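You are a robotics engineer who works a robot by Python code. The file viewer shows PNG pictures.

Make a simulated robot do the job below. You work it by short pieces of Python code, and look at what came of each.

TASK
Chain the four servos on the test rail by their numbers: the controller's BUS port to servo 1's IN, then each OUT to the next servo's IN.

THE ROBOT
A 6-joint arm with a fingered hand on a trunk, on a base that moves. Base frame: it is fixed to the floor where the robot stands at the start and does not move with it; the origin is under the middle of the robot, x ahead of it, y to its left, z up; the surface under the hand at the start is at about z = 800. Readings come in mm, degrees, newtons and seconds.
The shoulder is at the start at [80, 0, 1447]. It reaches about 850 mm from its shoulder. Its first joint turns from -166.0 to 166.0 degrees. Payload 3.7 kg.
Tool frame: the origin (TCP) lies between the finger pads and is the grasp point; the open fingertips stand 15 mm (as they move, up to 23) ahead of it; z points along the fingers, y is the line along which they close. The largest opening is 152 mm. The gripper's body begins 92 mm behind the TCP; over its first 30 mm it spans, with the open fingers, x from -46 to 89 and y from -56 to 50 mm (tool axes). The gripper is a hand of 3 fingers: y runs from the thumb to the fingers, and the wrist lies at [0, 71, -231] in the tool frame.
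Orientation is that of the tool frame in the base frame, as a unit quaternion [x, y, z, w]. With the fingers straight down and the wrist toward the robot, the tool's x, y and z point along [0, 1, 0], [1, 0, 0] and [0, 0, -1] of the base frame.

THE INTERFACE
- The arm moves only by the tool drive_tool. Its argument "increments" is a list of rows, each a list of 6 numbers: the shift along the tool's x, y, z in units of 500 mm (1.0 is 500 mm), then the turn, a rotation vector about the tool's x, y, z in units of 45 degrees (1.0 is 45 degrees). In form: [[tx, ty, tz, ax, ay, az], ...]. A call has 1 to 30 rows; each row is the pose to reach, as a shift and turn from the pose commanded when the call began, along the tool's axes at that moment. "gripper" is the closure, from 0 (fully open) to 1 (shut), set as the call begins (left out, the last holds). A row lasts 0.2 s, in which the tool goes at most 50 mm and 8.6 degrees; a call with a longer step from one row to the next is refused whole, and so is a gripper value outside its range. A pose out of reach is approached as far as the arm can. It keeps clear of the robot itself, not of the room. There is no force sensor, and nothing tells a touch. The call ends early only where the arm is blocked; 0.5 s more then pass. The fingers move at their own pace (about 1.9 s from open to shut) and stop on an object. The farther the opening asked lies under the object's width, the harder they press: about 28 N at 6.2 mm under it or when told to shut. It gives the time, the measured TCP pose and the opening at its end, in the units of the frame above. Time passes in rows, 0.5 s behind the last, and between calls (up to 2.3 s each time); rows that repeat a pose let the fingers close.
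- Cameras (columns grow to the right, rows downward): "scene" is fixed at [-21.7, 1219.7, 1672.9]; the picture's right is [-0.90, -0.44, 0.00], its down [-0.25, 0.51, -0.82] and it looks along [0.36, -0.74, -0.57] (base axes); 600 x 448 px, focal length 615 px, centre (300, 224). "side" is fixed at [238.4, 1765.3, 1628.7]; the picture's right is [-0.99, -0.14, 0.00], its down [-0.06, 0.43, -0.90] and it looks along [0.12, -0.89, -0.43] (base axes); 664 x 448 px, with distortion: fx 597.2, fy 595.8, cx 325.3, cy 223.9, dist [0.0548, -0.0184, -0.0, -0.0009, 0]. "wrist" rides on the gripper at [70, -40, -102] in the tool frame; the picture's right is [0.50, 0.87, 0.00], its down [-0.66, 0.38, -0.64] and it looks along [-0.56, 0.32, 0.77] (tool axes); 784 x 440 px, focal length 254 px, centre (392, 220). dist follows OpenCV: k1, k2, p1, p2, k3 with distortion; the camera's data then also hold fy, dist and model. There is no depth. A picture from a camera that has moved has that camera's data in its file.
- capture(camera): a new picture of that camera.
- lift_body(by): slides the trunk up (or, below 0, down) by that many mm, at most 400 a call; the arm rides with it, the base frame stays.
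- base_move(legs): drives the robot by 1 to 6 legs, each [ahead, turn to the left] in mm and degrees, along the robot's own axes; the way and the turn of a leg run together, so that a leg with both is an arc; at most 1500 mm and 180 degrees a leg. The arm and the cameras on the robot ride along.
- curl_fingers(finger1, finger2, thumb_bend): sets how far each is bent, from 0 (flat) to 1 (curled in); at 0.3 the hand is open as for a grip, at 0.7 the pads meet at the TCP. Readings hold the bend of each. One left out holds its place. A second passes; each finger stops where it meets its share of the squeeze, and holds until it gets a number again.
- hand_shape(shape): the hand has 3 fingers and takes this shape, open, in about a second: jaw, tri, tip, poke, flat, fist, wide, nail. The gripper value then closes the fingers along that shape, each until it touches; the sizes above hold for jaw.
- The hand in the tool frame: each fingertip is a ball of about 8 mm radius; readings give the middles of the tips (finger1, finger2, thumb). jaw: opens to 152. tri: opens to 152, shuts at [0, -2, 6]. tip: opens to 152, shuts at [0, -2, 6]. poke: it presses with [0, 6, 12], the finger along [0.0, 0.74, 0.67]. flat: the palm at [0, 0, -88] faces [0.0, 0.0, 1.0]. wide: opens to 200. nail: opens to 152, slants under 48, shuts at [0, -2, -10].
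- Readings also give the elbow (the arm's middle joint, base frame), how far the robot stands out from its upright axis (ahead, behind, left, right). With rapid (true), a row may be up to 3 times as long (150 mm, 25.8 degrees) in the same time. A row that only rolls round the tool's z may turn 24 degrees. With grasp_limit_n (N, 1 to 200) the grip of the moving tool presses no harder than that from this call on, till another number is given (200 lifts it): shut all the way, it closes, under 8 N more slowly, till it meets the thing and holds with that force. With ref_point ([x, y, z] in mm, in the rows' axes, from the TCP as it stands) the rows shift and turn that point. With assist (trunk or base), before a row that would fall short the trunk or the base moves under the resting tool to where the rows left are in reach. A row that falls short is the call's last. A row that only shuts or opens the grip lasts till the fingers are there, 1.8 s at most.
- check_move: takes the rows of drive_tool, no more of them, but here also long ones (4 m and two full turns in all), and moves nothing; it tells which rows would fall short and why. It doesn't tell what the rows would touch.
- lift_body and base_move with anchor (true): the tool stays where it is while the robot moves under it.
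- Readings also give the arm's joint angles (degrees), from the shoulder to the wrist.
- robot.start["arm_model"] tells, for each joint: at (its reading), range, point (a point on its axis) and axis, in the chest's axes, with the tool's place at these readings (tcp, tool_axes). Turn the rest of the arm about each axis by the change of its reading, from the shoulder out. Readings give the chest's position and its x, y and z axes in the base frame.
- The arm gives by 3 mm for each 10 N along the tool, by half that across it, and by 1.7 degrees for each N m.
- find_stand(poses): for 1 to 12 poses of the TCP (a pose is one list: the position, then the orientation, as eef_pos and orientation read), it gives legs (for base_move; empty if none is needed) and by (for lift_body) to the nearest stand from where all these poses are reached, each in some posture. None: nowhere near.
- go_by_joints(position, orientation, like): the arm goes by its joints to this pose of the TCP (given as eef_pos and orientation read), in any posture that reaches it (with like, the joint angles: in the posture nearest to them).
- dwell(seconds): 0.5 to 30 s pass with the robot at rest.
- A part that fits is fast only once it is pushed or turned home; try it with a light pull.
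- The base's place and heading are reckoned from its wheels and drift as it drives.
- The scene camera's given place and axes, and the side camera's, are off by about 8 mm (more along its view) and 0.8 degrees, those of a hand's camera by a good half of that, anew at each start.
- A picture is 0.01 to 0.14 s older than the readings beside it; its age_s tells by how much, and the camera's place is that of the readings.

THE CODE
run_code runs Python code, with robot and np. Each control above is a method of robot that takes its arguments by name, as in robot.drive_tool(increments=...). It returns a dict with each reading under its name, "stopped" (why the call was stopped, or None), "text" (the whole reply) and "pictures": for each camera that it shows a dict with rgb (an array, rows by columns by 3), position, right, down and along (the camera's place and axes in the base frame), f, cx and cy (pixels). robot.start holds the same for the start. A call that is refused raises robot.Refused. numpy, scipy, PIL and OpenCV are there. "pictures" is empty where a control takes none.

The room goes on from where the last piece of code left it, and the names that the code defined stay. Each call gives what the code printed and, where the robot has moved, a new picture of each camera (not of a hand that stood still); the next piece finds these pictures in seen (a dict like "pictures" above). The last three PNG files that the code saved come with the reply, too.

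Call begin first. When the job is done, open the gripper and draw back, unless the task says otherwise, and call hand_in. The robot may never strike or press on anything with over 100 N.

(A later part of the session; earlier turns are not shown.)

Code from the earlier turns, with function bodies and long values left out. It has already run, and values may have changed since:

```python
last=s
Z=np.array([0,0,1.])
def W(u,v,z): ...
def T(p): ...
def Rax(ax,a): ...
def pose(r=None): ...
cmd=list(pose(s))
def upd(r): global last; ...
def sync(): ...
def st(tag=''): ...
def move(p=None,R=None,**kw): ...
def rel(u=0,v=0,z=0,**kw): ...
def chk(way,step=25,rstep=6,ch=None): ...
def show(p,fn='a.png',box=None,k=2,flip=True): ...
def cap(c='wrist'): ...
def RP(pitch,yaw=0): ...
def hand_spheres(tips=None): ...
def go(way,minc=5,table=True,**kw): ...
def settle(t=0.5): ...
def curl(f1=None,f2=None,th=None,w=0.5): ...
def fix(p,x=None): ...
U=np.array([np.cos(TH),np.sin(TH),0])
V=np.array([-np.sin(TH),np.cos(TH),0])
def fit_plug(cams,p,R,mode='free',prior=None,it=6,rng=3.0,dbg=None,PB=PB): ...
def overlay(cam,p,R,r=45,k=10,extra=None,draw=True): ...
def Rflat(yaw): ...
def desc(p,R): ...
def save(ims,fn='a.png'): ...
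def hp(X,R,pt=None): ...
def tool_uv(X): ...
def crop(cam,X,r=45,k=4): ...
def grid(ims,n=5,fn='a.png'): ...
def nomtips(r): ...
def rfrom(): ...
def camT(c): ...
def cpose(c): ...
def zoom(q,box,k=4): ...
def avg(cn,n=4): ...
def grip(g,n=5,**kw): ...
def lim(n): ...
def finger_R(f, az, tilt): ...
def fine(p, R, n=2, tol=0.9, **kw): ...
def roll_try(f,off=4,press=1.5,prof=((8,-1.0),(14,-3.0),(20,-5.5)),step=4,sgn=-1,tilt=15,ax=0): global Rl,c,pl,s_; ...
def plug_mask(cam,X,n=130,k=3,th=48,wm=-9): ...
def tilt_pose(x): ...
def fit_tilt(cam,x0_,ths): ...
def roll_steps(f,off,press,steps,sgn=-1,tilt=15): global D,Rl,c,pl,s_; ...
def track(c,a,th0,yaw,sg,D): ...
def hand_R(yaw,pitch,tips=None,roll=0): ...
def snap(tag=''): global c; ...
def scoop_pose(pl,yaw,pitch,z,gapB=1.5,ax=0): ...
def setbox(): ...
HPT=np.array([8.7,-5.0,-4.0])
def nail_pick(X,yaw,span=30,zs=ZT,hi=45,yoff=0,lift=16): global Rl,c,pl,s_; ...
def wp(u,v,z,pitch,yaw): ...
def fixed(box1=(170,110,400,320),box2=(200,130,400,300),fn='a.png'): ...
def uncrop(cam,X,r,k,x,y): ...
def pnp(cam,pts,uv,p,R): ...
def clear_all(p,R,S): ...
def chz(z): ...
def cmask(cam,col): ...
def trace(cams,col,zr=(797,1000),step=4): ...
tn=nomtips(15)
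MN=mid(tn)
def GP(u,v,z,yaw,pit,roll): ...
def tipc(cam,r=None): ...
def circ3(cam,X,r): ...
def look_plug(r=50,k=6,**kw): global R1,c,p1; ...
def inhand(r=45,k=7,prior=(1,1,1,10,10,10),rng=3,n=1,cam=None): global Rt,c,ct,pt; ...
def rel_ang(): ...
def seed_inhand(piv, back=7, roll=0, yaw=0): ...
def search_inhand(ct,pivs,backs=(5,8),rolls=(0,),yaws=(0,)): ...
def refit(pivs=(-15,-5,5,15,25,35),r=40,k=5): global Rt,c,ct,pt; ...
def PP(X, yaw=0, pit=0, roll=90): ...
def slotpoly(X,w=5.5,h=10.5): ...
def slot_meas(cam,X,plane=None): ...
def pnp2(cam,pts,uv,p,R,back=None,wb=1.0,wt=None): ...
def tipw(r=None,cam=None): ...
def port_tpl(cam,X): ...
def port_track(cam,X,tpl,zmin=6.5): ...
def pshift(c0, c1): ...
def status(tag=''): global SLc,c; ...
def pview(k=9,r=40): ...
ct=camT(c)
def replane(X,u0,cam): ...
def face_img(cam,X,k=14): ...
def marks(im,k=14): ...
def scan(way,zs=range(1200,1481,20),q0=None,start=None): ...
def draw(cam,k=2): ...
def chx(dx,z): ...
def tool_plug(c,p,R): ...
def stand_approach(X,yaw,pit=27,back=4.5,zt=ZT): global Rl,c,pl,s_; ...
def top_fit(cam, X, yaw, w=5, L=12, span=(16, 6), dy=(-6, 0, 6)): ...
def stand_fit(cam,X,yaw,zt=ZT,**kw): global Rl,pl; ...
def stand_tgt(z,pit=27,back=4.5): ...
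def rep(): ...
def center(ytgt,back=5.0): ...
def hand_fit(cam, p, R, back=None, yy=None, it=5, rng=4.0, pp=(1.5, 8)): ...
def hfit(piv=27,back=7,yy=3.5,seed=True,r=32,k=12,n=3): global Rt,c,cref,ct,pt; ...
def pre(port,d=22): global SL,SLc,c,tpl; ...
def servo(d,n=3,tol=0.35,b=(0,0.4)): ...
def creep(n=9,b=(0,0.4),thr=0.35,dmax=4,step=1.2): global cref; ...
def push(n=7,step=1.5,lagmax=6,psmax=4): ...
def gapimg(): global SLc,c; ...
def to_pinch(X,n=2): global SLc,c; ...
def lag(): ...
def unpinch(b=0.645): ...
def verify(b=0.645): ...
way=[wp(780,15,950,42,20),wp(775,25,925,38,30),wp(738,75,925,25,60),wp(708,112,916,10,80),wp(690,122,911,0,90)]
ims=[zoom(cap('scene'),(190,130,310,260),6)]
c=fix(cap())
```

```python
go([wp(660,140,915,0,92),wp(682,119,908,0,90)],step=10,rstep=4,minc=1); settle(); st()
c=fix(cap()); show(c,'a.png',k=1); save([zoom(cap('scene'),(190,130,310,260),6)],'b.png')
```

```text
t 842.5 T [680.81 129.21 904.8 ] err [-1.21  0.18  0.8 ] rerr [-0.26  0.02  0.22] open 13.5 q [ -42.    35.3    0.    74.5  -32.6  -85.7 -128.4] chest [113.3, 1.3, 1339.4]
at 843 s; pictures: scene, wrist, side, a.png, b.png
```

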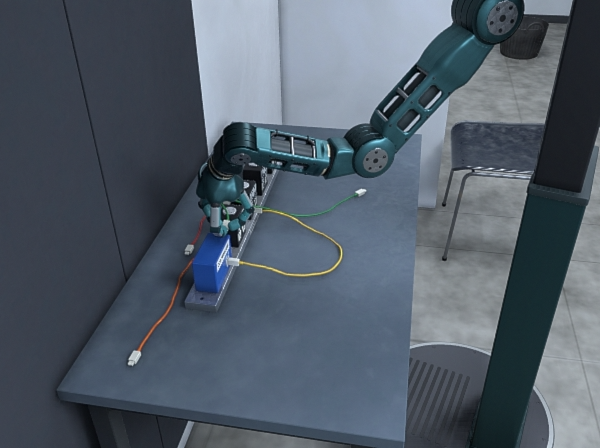

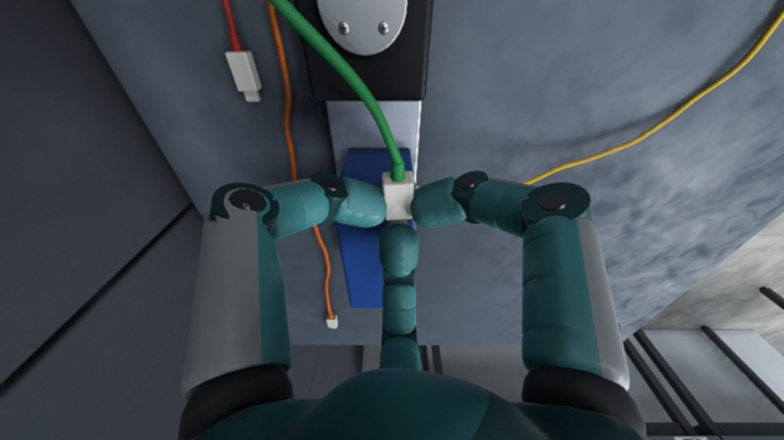

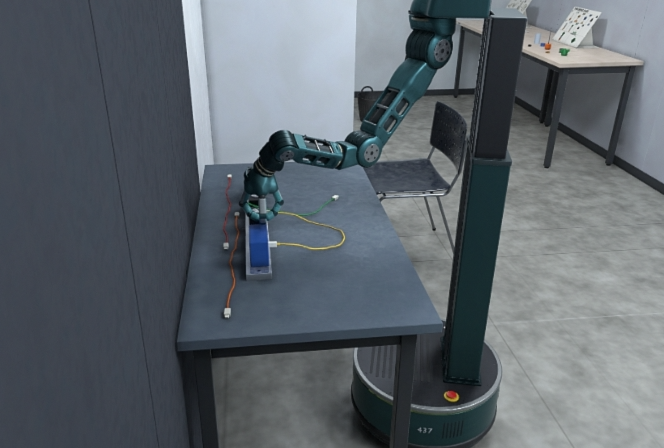

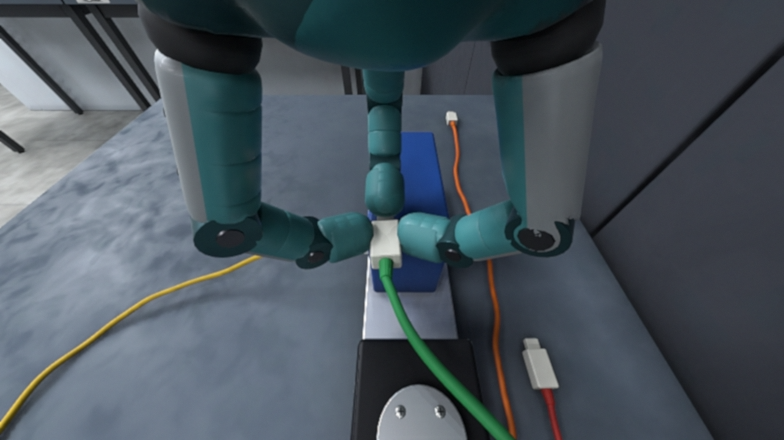

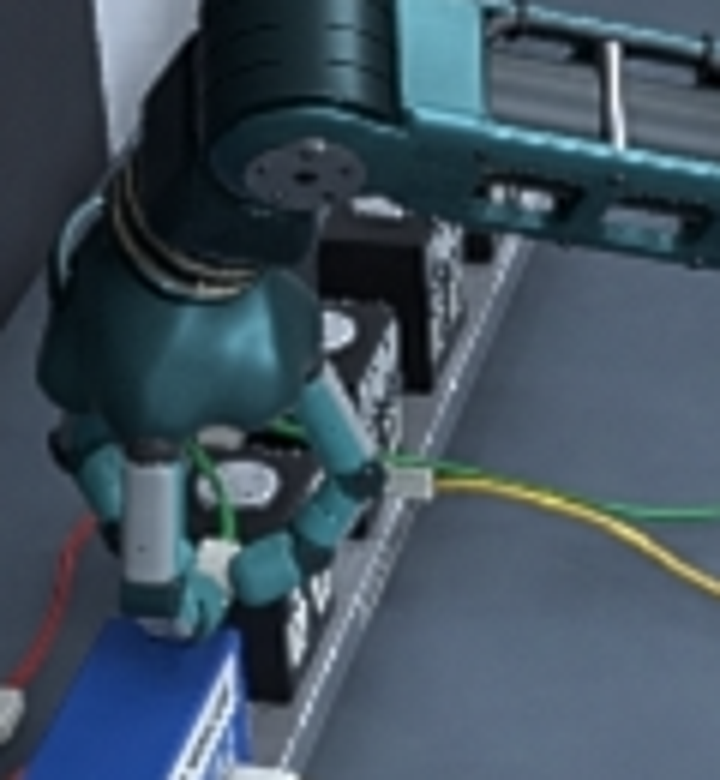

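```python
way=[wp(690,115,960,20,85),wp(690,70,1010,40,60),wp(720,10,1000,44,35)]
chk(way); go(way,step=15,rstep=5); ims=[zoom(cap('scene'),(190,130,370,260),5)]
way=[wp(765,10,945,40,25),wp(760,25,925,35,35),wp(735,75,922,22,62),wp(712,110,914,10,80),wp(695,128,911,0,90),wp(682,121,908,0,90)]
chk(way); go(way,step=12,rstep=4,minc=1); settle(); ims.append(zoom(cap('scene'),(190,130,370,260),5)); st()
c=fix(cap()); show(c,'a.png',k=1); save(ims,'b.png')
```

```text
chk worst 0.0 margin 16.9 end [-21.13  25.61   0.   106.02 -19.85 -96.56 -84.41]
chk worst 0.0 margin 20.8 end [ -42.04   35.47    0.     73.7   -32.55  -85.22 -127.74]
 t 854.5 T [681.9  130.88 904.7 ] err [-0.12 -0.16  0.7 ] rerr [-0.53 -0.22 -0.26] open 13.5 q [ -42.3   35.6    0.    73.7  -33.2  -85.5 -127.4] chest [113.3, 1.3, 1339.4]
at 855 s; pictures: scene, wrist, side, a.png, b.png
```

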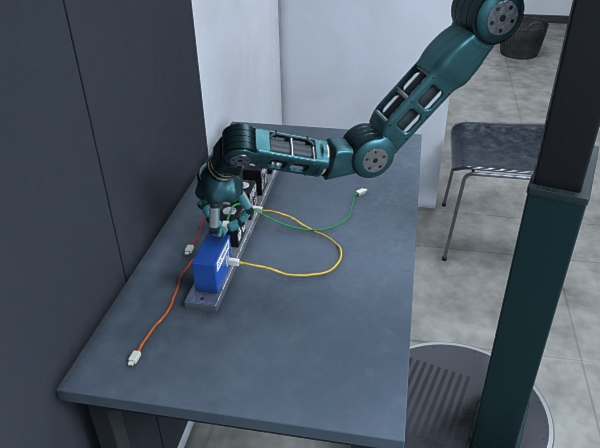

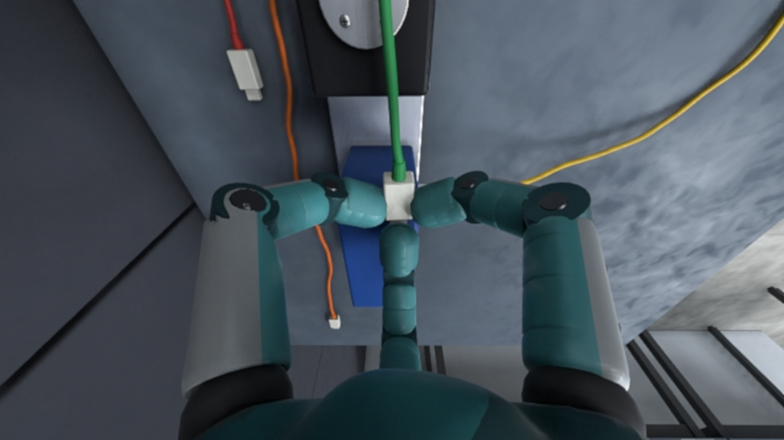

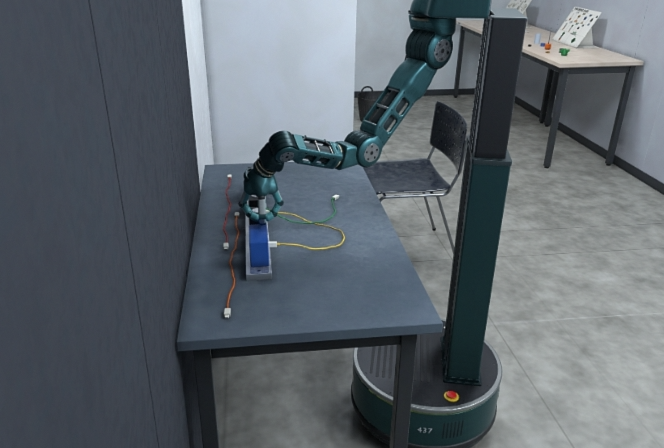

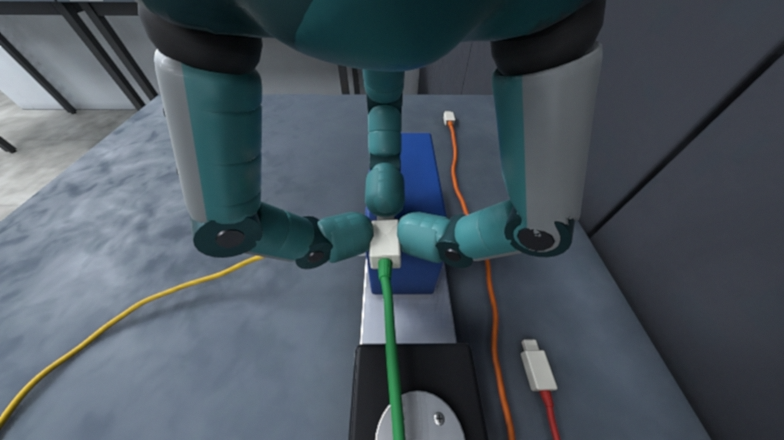

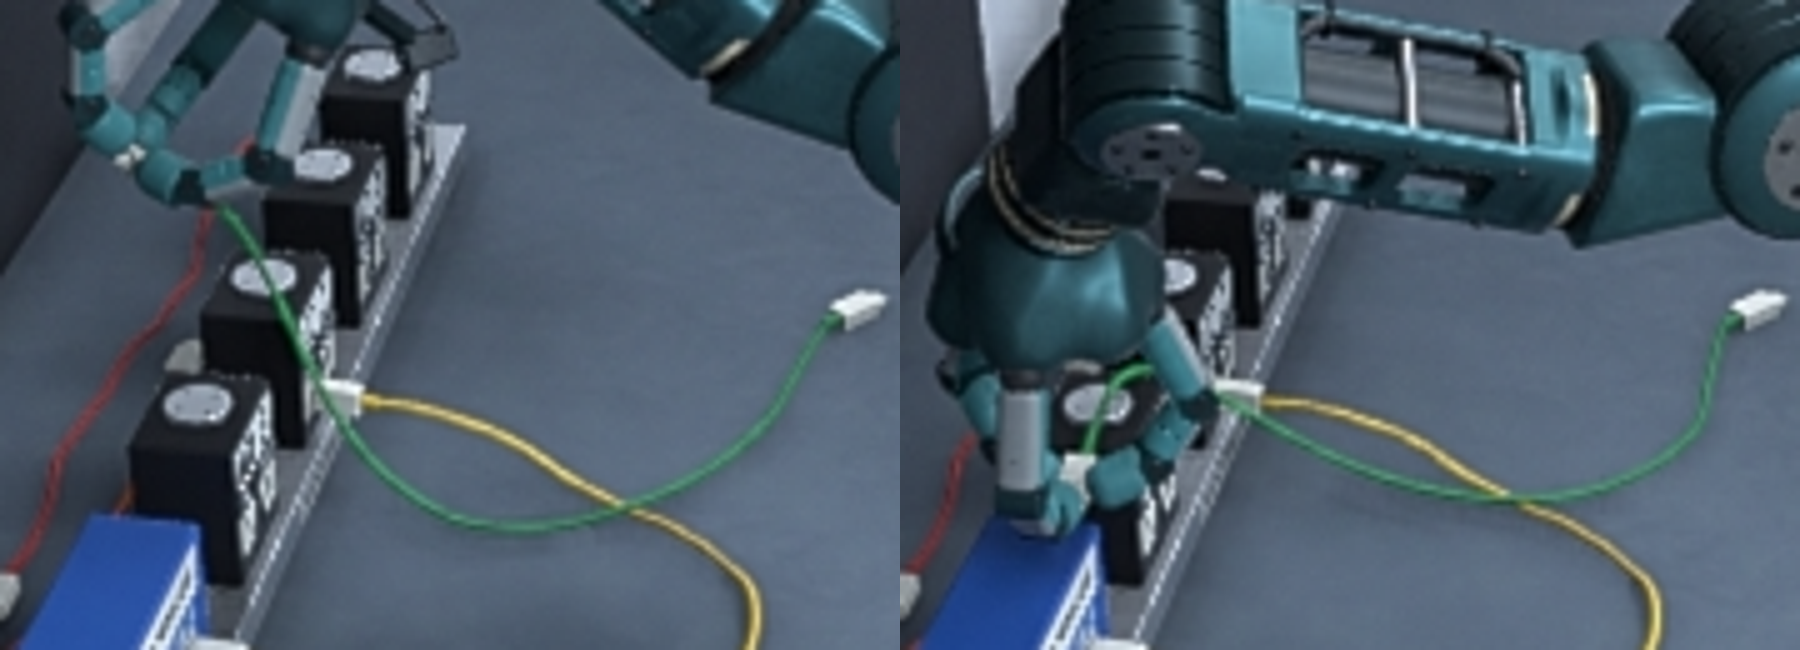

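```python
def nail_fit():
    global c,ct
    c=fix(avg('wrist',2)); ct=camT(c); res=[]
    for pit in (0,-10,-20,10):
        R=RP(0,0).T@Rflat(0)@Rax([0,1,0],-pit); a,B,inf=fit_plug(ct,np.array(HPT,float),R,prior=(2,2,2,8,8,8),rng=4)
        ph,Rh=cpose(c); d=desc(Rh@a+ph,Rh@B); print(pit,d[0].round(1),d[1].round(1),inf['n'],inf['rms']); res.append((inf['n']-40*inf['rms'],a,B))
    _,a,B=max(res,key=lambda x:x[0]); return a,B,overlay(ct,a,B,r=40,k=8)
a,B,im=nail_fit(); save([im,overlay(ct,a,B,r=40,k=8,draw=False)])
```

```text
0 [681.7 120.1 906.8] [89.5 -7.7 -4.2] 23 0.3
-10 [681.5 120.1 906.9] [90.2 -7.9 -3. ] 27 0.25
-20 [681.1 124.6 905.1] [ 91.2 -27.5  -2.2] 12 0.3
10 [681.5 120.  907. ] [90.2 -8.  -2.8] 28 0.25
at 855 s; pictures: a.png
```

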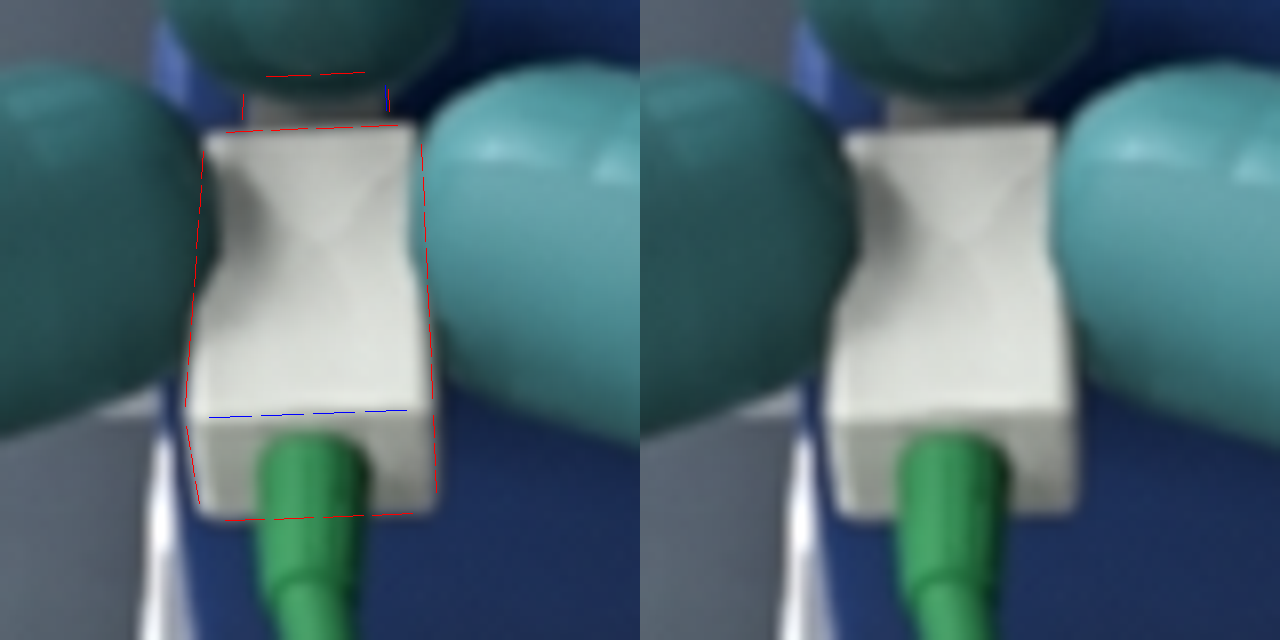

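```python
rel(-1,1.5,-5.5,step=3,hold=2); st(); ims=[crop(fix(cap()),W(680,121,901),r=70,k=4)]
grip(0.82,6); ims.append(crop(fix(cap()),W(680,121,901),r=70,k=4)); rel(z=24,step=8,hold=1); settle()
c=fix(cap()); ims.append(crop(c,W(680,121,901),r=70,k=4)); save(ims,'b.png')
def bridge_fit(c,X=None,rolls=(0,-20,-40,20),dvs=(0,4),dus=(0,)):
    X=W(680,121.5,902) if X is None else X; res=[]
    for ro in rolls:
      for dv in dvs:
        for du in dus:
          a,B,inf=fit_plug(c,X+dv*V+du*U,Rflat(91)@Rax([1,0,0],ro),rng=5,prior=(6,6,2,20,10,10)); res.append((inf['n']-40*inf['rms'],a,B,inf))
    _,a,B,inf=max(res,key=lambda x:x[0]); print(desc(a,B),inf['n'],inf['rms']); return a,B
p1,R1=bridge_fit(c); save([overlay(c,p1,R1,r=60,k=8)])
```

```text
t 855.9 T [679.84 132.07 898.5 ] err [-1.18 -0.46  0.  ] rerr [-0.53 -0.22 -0.26] open 13.6 q [ -42.6   35.3    0.    73.   -33.3  -84.8 -126.7] chest [113.3, 1.2, 1339.4]
(array([680.45, 119.27, 901.16]), array([95.38, -4.91, -0.44])) 29 0.15
at 860 s; pictures: scene, wrist, side, b.png, a.png
```

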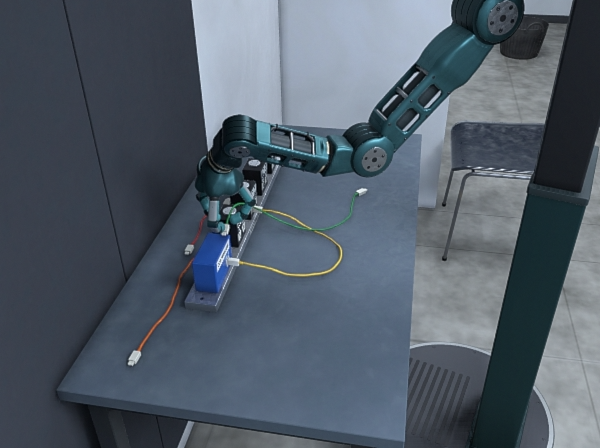

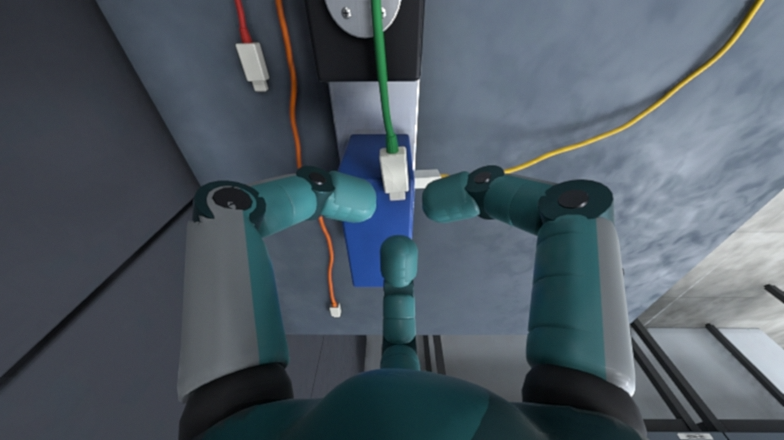

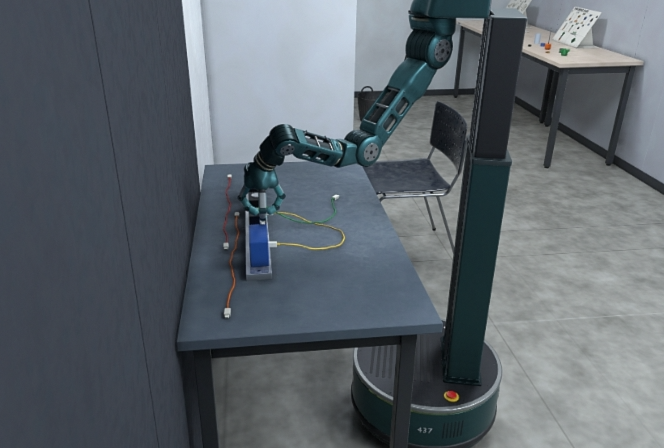

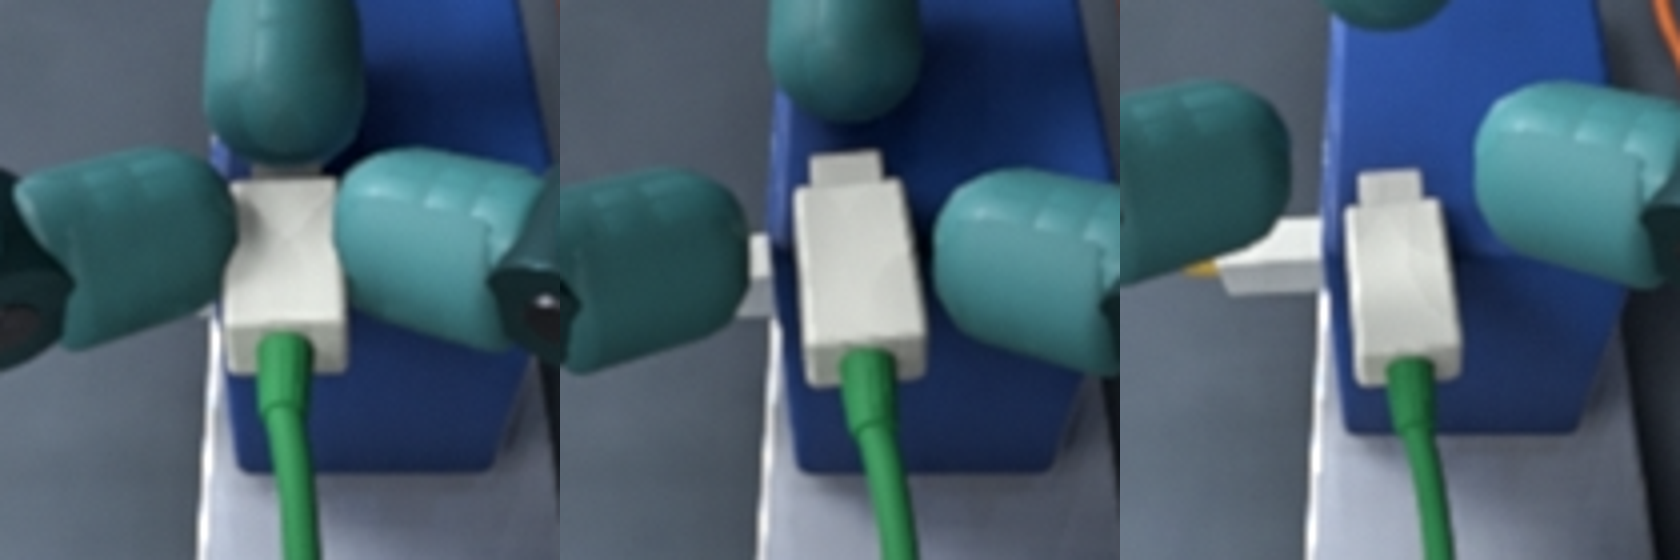

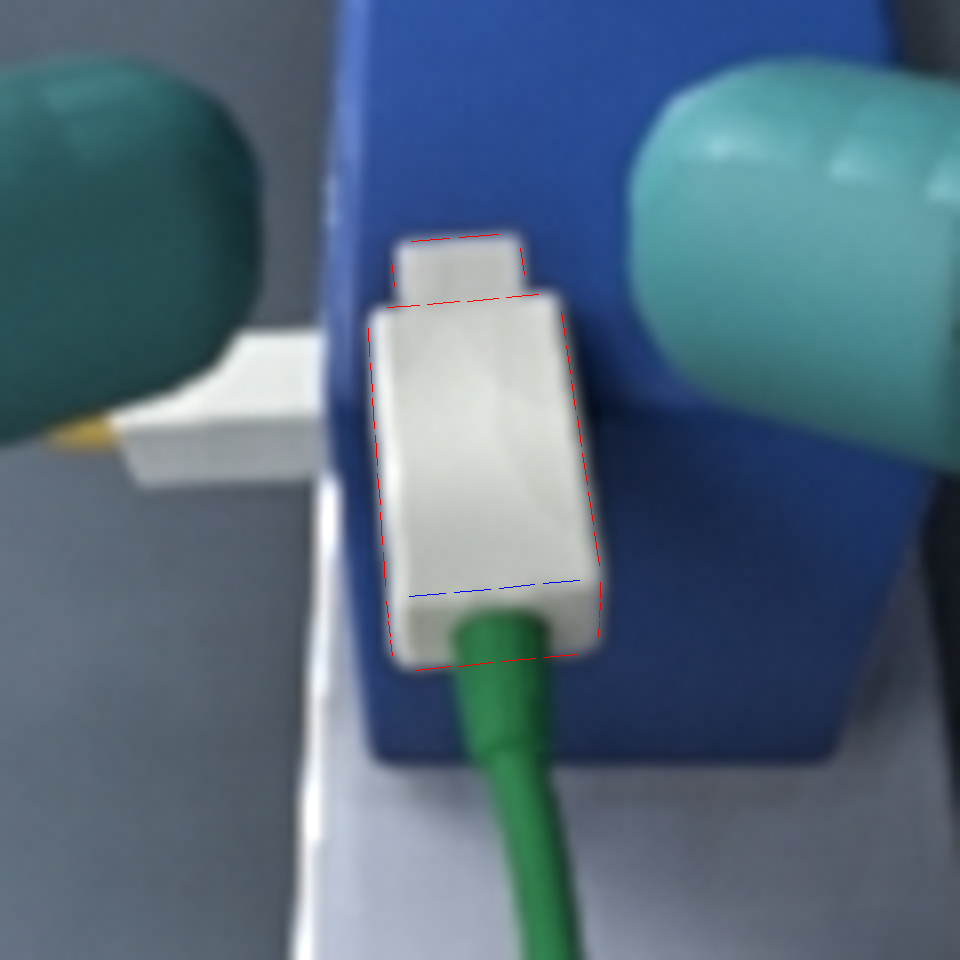

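```python
pb,Rb=p1,R1
go([(W(670,130,970),cmd[1]),(W(600,116,975),cmd[1])]); lim(200); curl(0.61,0.0,0.61,w=0); curl(0.61,0.0,0.61)
yb=desc(pb,Rb)[1][0]; Pp=T(pb-Rb[:,0]*4.5); print(Pp,yb)
for pit in (20,23,26):
    p,R=GP(Pp[0],Pp[1],900,yb,pit,-84); print(pit,clear_all(p,R,hand_spheres()),clear_all(p,R,hand_spheres(nomtips(12))))
way=[GP(610,116,955,92,0,-30),GP(620,116,930,92,5,-60),GP(630,110,910,94,10,-78),GP(640,100,905,yb,23,-82),GP(Pp[0],Pp[1],900,yb,23,-84)]
scan(way,range(1220,1401,20))
```

```text
bend [0.63, 0.35, 0.6] tips [[20.3, 11.4, 3.7], [-65.7, 38.0, -0.9], [-0.1, -18.6, 1.0]]
bend [0.61, 0.06, 0.6] tips [[22.6, 13.3, 5.6], [-97.1, 56.5, -11.2], [0.8, -26.5, 5.9]]
[680.87 114.81 901.54] 95.3768316022741
20 {'table': 16.9, 'rail': 24.6, 's3': 2.6, 'h3': 21.8, 'ctl': 11.4} {'table': 16.9, 's3': 8.2, 'ctl': 4.8}
23 {'table': 16.6, 'rail': 23.6, 's3': 1.0, 'h3': 20.2, 'ctl': 11.3} {'table': 16.6, 's3': 6.2, 'h3': 24.9, 'ctl': 4.9}
26 {'table': 16.3, 'rail': 22.8, 's3': -0.6, 'h3': 18.6, 'ctl': 11.2} {'table': 16.3, 's3': 4.3, 'h3': 22.8, 'ctl': 4.9}
[(1220, 6), (1240, 'ok1'), (1260, 'ok3'), (1280, 'ok3'), (1300, 'ok2'), (1320, 'ok0'), (1340, 2), (1360, 3), (1380, 5), (1400, 7)]
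at 865 s; pictures: scene, wrist, side
```

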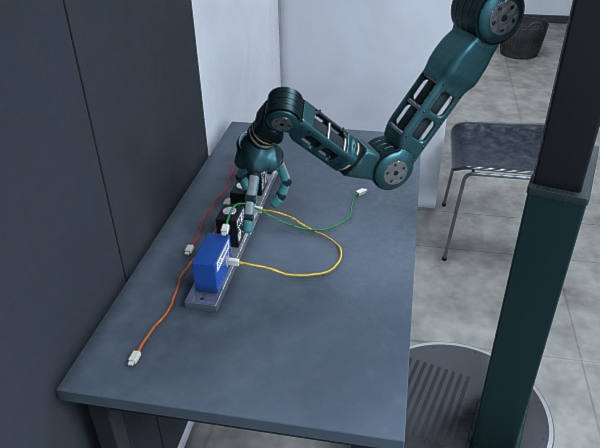

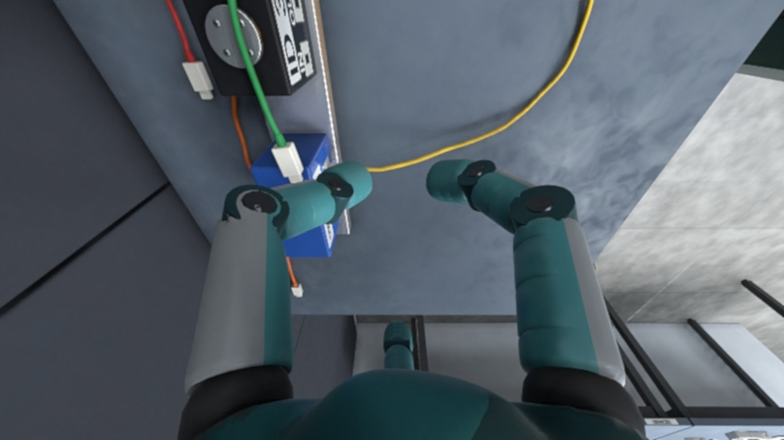

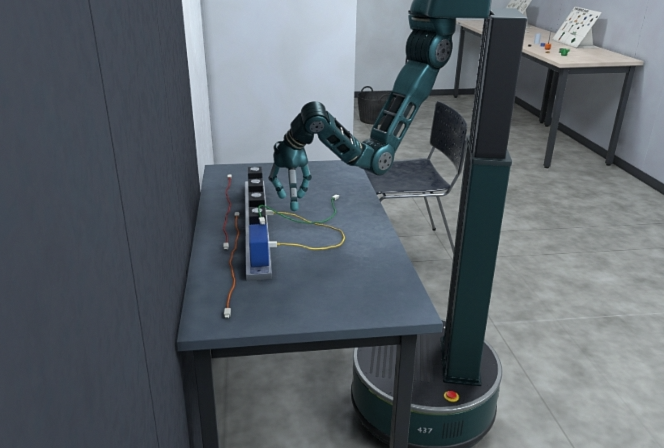

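```python
upd(robot.lift_body(by=-58,anchor=True)); settle(); sync(); curl(0.63,0.0,0.63,w=0)
PIT=22
way=[GP(610,116,955,92,0,-30),GP(620,116,930,92,5,-60),GP(635,110,910,94,10,-78),GP(650,108,903,yb,PIT,-83)]
chk(way); go(way,rstep=5); settle(); st()
p1,R1=pb,Rb; ims=[look_plug(prior=(1,1,3,20,20,20),rng=4)]
def tool_to(X,R,n=2,tol=0.9,minc=1,step=6):
    go([hp(X,R,MN)],minc=minc,step=step,table=False); settle()
    for i in range(n):
        ph,Rh=pose(); e=X-(ph+Rh@MN)
        if np.linalg.norm(e)<tol*1.4: break
        move(cmd[0]+np.clip(e,-3,3)*0.8,hold=2)
Rf=hand_R(yb,PIT,tn,-84); X=np.r_[(pb-Rb[:,0]*4.5)[:2],p1[2]+0.5]
tool_to(X,Rf); ims.append(look_plug(prior=(1,1,3,20,20,20),rng=4)); st(); save(ims)
```

```text
bend [0.63, 0.05, 0.62] tips [[18.5, 11.2, 5.7], [-98.5, 56.2, -11.0], [0.5, -22.0, 5.9]]
chk worst 0.0 margin 4.9 end [ -36.5    -7.74    0.     90.79 -155.54  -37.31    9.49]
 t 872.5 T [638.43 113.09 904.1 ] err [-2.85  1.18  0.08] rerr [0.2  0.31 0.26] open 22.7 q [ -36.7   -8.1    0.    91.2 -155.3  -37.1    9.5] chest [113.4, 1.0, 1280.2]
plug [679.  115.2 899.4] [93.3 -3.5  1.6] n 29 0.17 tips in plug frame [[-6.0, 33.1, -16.6], [-9.1, 28.8, 20.8]]
plug [680.4 118.1 900. ] [94.3 -2.5  1.2] n 28 0.2 tips in plug frame [[-4.1, 1.1, -19.4], [-6.8, -2.7, 18.1]]
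 t 875.4 T [671.41 119.68 900.7 ] err [-2.07  2.6   0.31] rerr [0.46 0.11 0.37] open 22.7 q [ -35.5   -2.     0.    83.3 -158.5  -39.3   13.1] chest [113.3, 1.0, 1280.2]
at 875 s; pictures: scene, wrist, side, a.png
```

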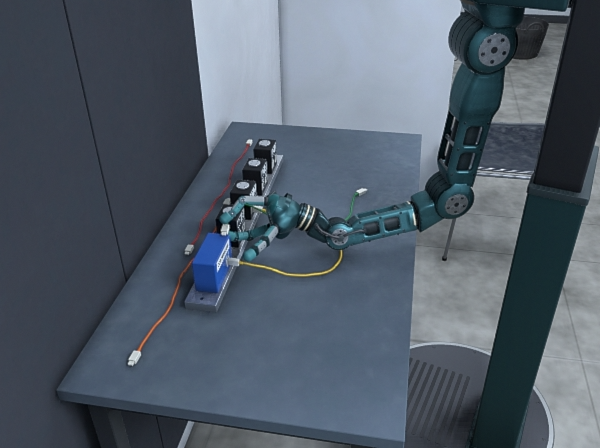

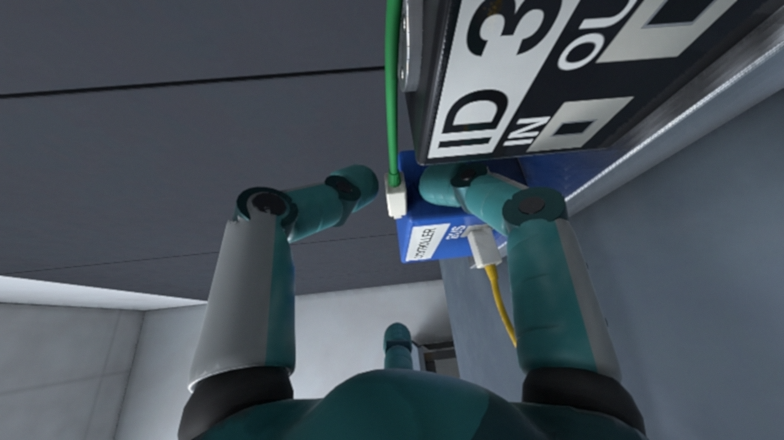

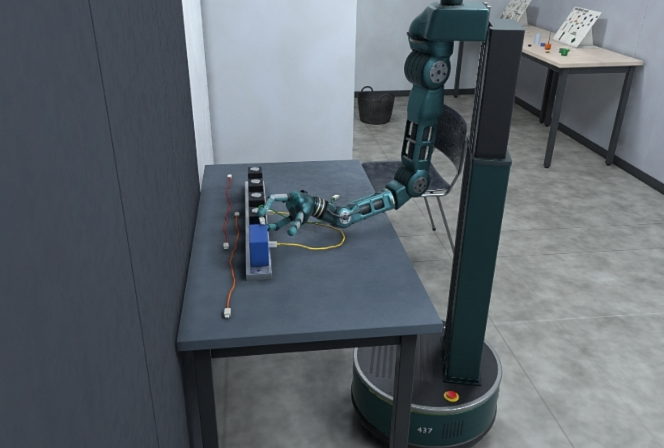

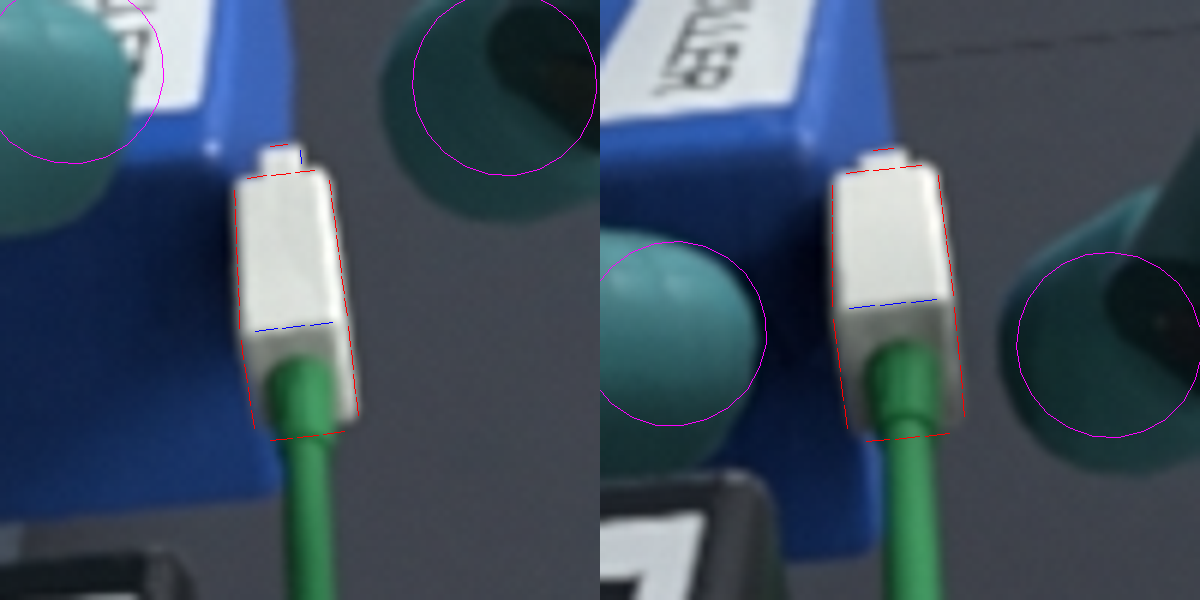

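```python
move(cmd[0]-Rb[:,0]*3+Z*0.6,hold=2); curl(0.664,None,0.664); ims=[look_plug(prior=(1,1,3,20,20,20),rng=4,k=5)]
lim(8); curl(0.69,None,0.683); print(last['opening']); ims.append(crop(camT(cap()),MN,r=50,k=5))
rel(z=12,step=6,hold=2); curl(0.76,None,None); print(last['opening']); ims.append(crop(camT(cap()),MN,r=50,k=5)); save(ims)
```

```text
bend [0.66, 0.05, 0.66] tips [[13.9, 8.1, 6.0], [-98.5, 56.2, -11.0], [0.5, -15.8, 6.5]]
plug [681.  118.5 900.8] [94.6 -2.2  2.9] n 21 0.2 tips in plug frame [[-5.5, -0.2, -13.5], [-6.8, -2.3, 13.8]]
bend [0.66, 0.05, 0.68] tips [[12.7, 7.2, 8.4], [-98.5, 56.2, -11.0], [0.6, -11.1, 6.4]]
8.3
bend [0.67, 0.05, 0.68] tips [[12.0, 7.3, 7.0], [-98.5, 56.2, -11.0], [0.3, -12.2, 6.0]]
7.4
at 882 s; pictures: scene, wrist, side, a.png
```

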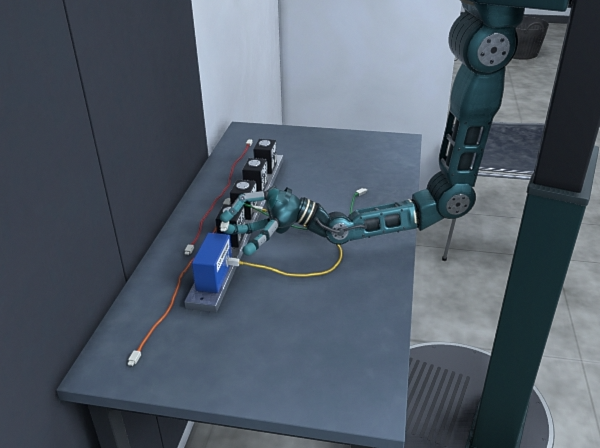

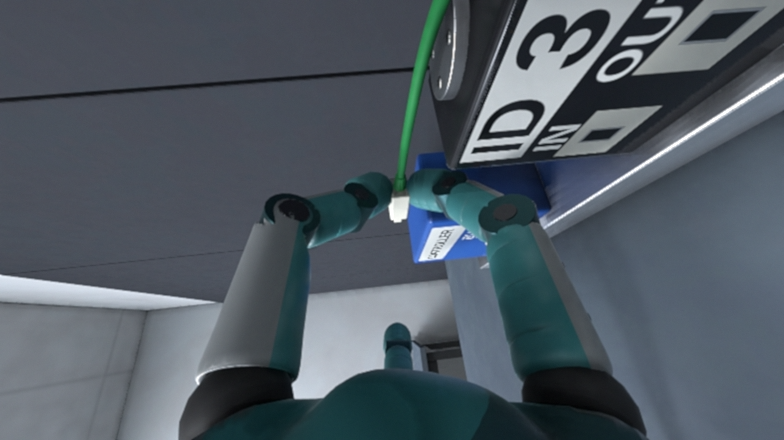

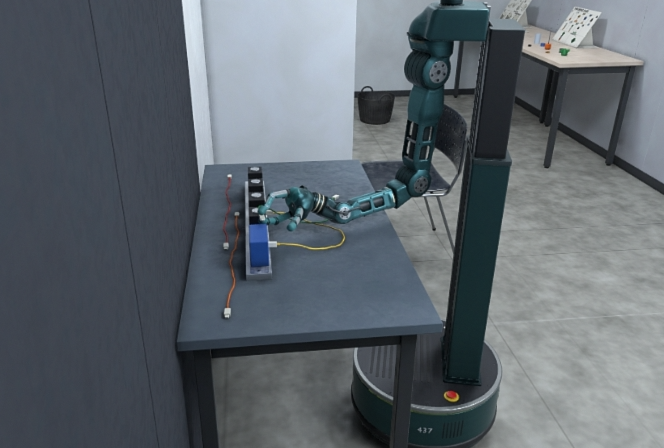

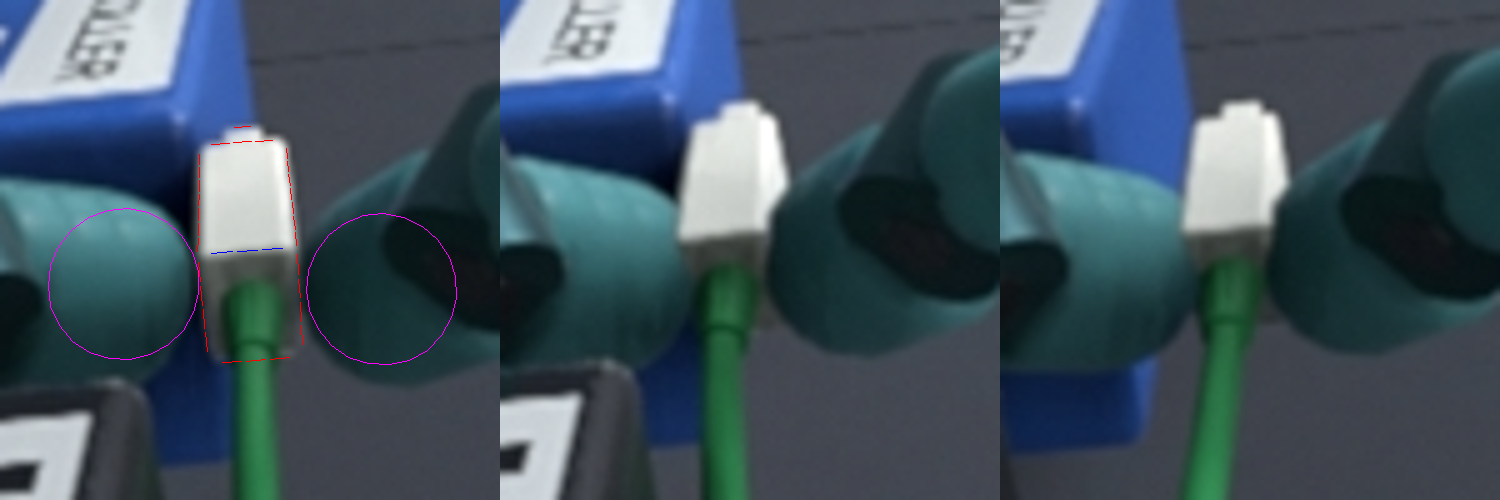

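```python
lim(14); curl(0.76,None,0.684); print(last['opening'])
way=[GP(665,108,932,95,22,-76),GP(630,85,940,80,22,-50)]
chk(way); go(way,step=12,rstep=4,minc=3)
upd(robot.lift_body(by=130,anchor=True)); settle(); sync(); st()
way=[GP(590,55,905,45,23,-20),GP(560,30,860,10,23,0),GP(545,28,834,0,23,0)]
chk(way); go(way,step=12,rstep=4); settle(); save([hfit(piv=22,back=5.5,yy=0)]); fixed(fn='b.png')
```

```text
bend [0.67, 0.05, 0.68] tips [[11.0, 5.3, 6.9], [-98.5, 56.2, -11.0], [0.4, -12.7, 7.1]]
6.6
chk worst 0.0 margin 6.8 end [ -45.39   -4.06    0.    125.61  -52.99  -54.01 -100.3 ]
 t 889.1 T [622.54  91.04 946.1 ] err [0. 0. 0.] rerr [0. 0. 0.] open 6.5 q [-45.9  -7.8   0.  101.1 -76.9 -42.1 -65.4] chest [113.1, -0.8, 1408.8]
chk worst 0.0 margin 6.1 end [ -40.33    6.49    0.     90.01  -32.37 -108.86  -35.43]
numpy/_core/fromnumeric.py:3860: RuntimeWarning: Mean of empty slice.
  return _methods._mean(a, axis=axis, dtype=dtype,
numpy/_core/_methods.py:144: RuntimeWarning: invalid value encountered in scalar divide
  ret = ret.dtype.type(ret / rcount)
hfit [-1.1  0.6  5.7] [ -5.3 -15.6  82.6] {'n': {'s': 8, 'f': 2, 'n': 0, 'r': 0}, 'rms': 0.43} tips [[-6.6, -4.8, -10.1], [-4.5, -7.1, 10.5]]
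at 895 s; pictures: scene, wrist, side, a.png, b.png
```

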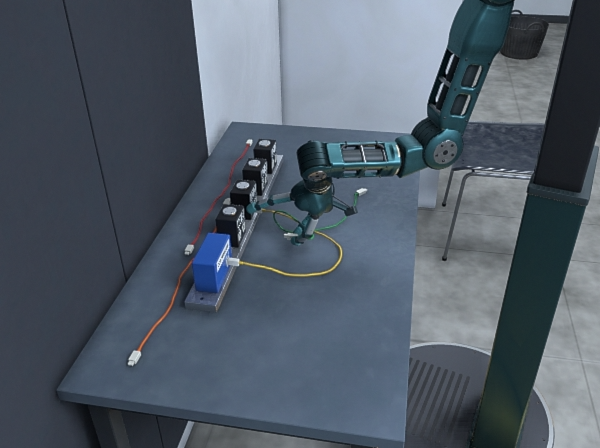

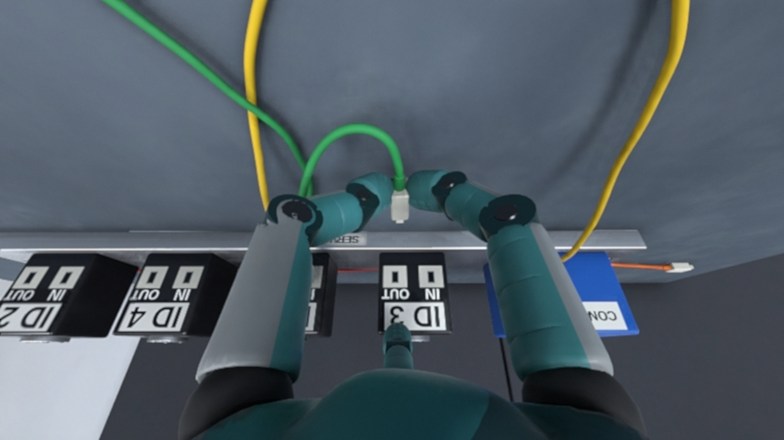

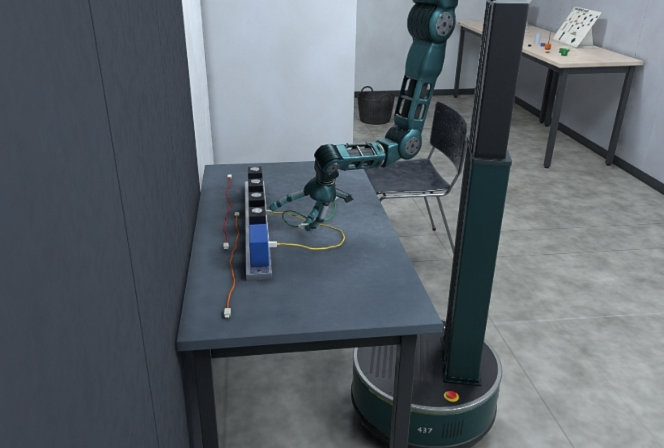

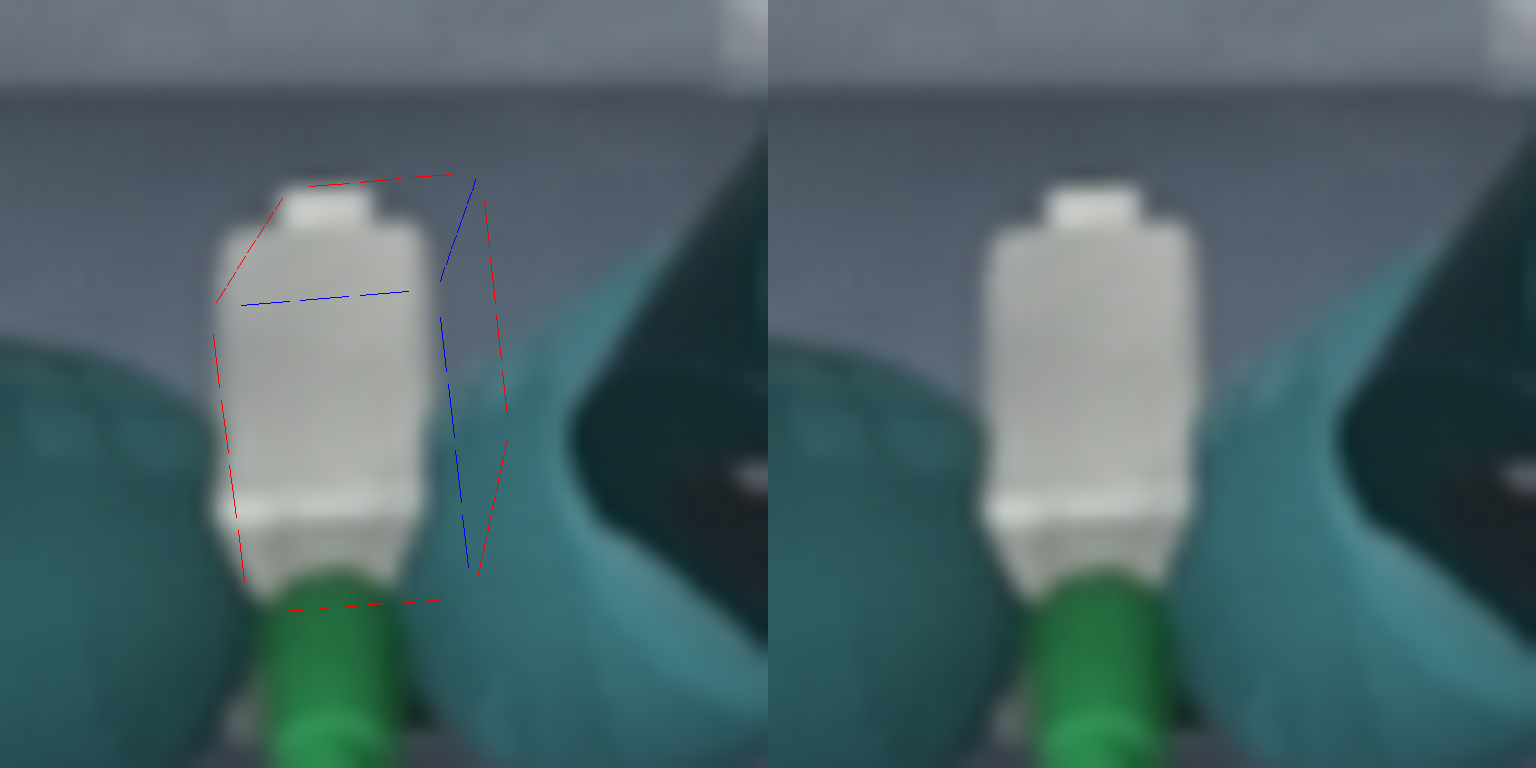

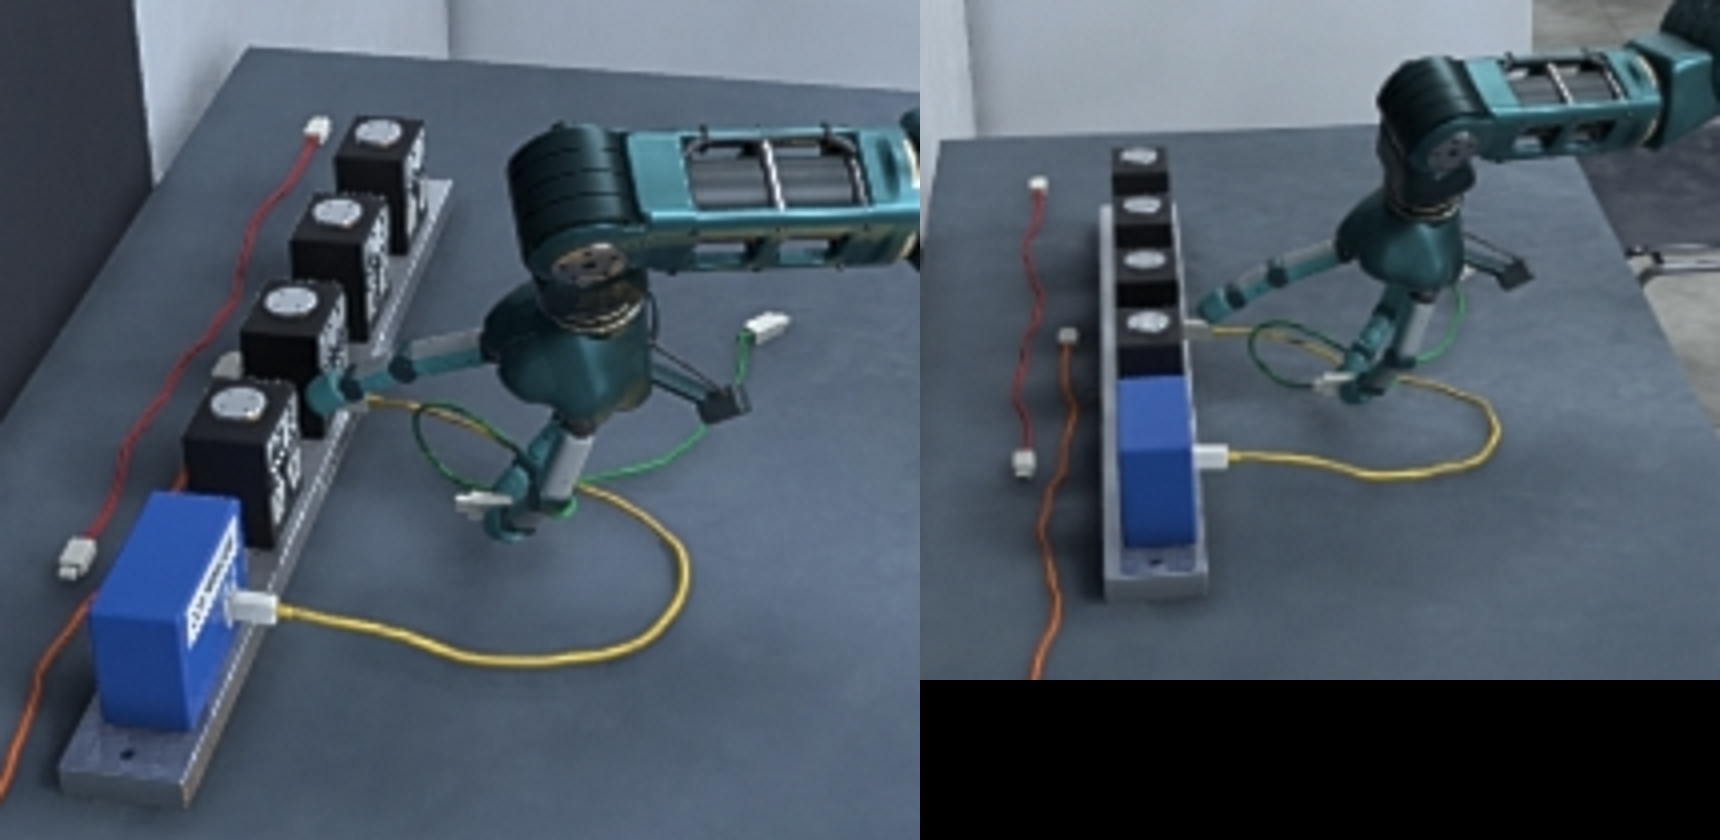

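```python
import inspect
c=fix(cap()); show(c,'a.png',k=2,flip=True)
s=cap('scene'); show(s,'b.png',k=2,flip=False)
```

```text
at 895 s; pictures: a.png, b.png
```

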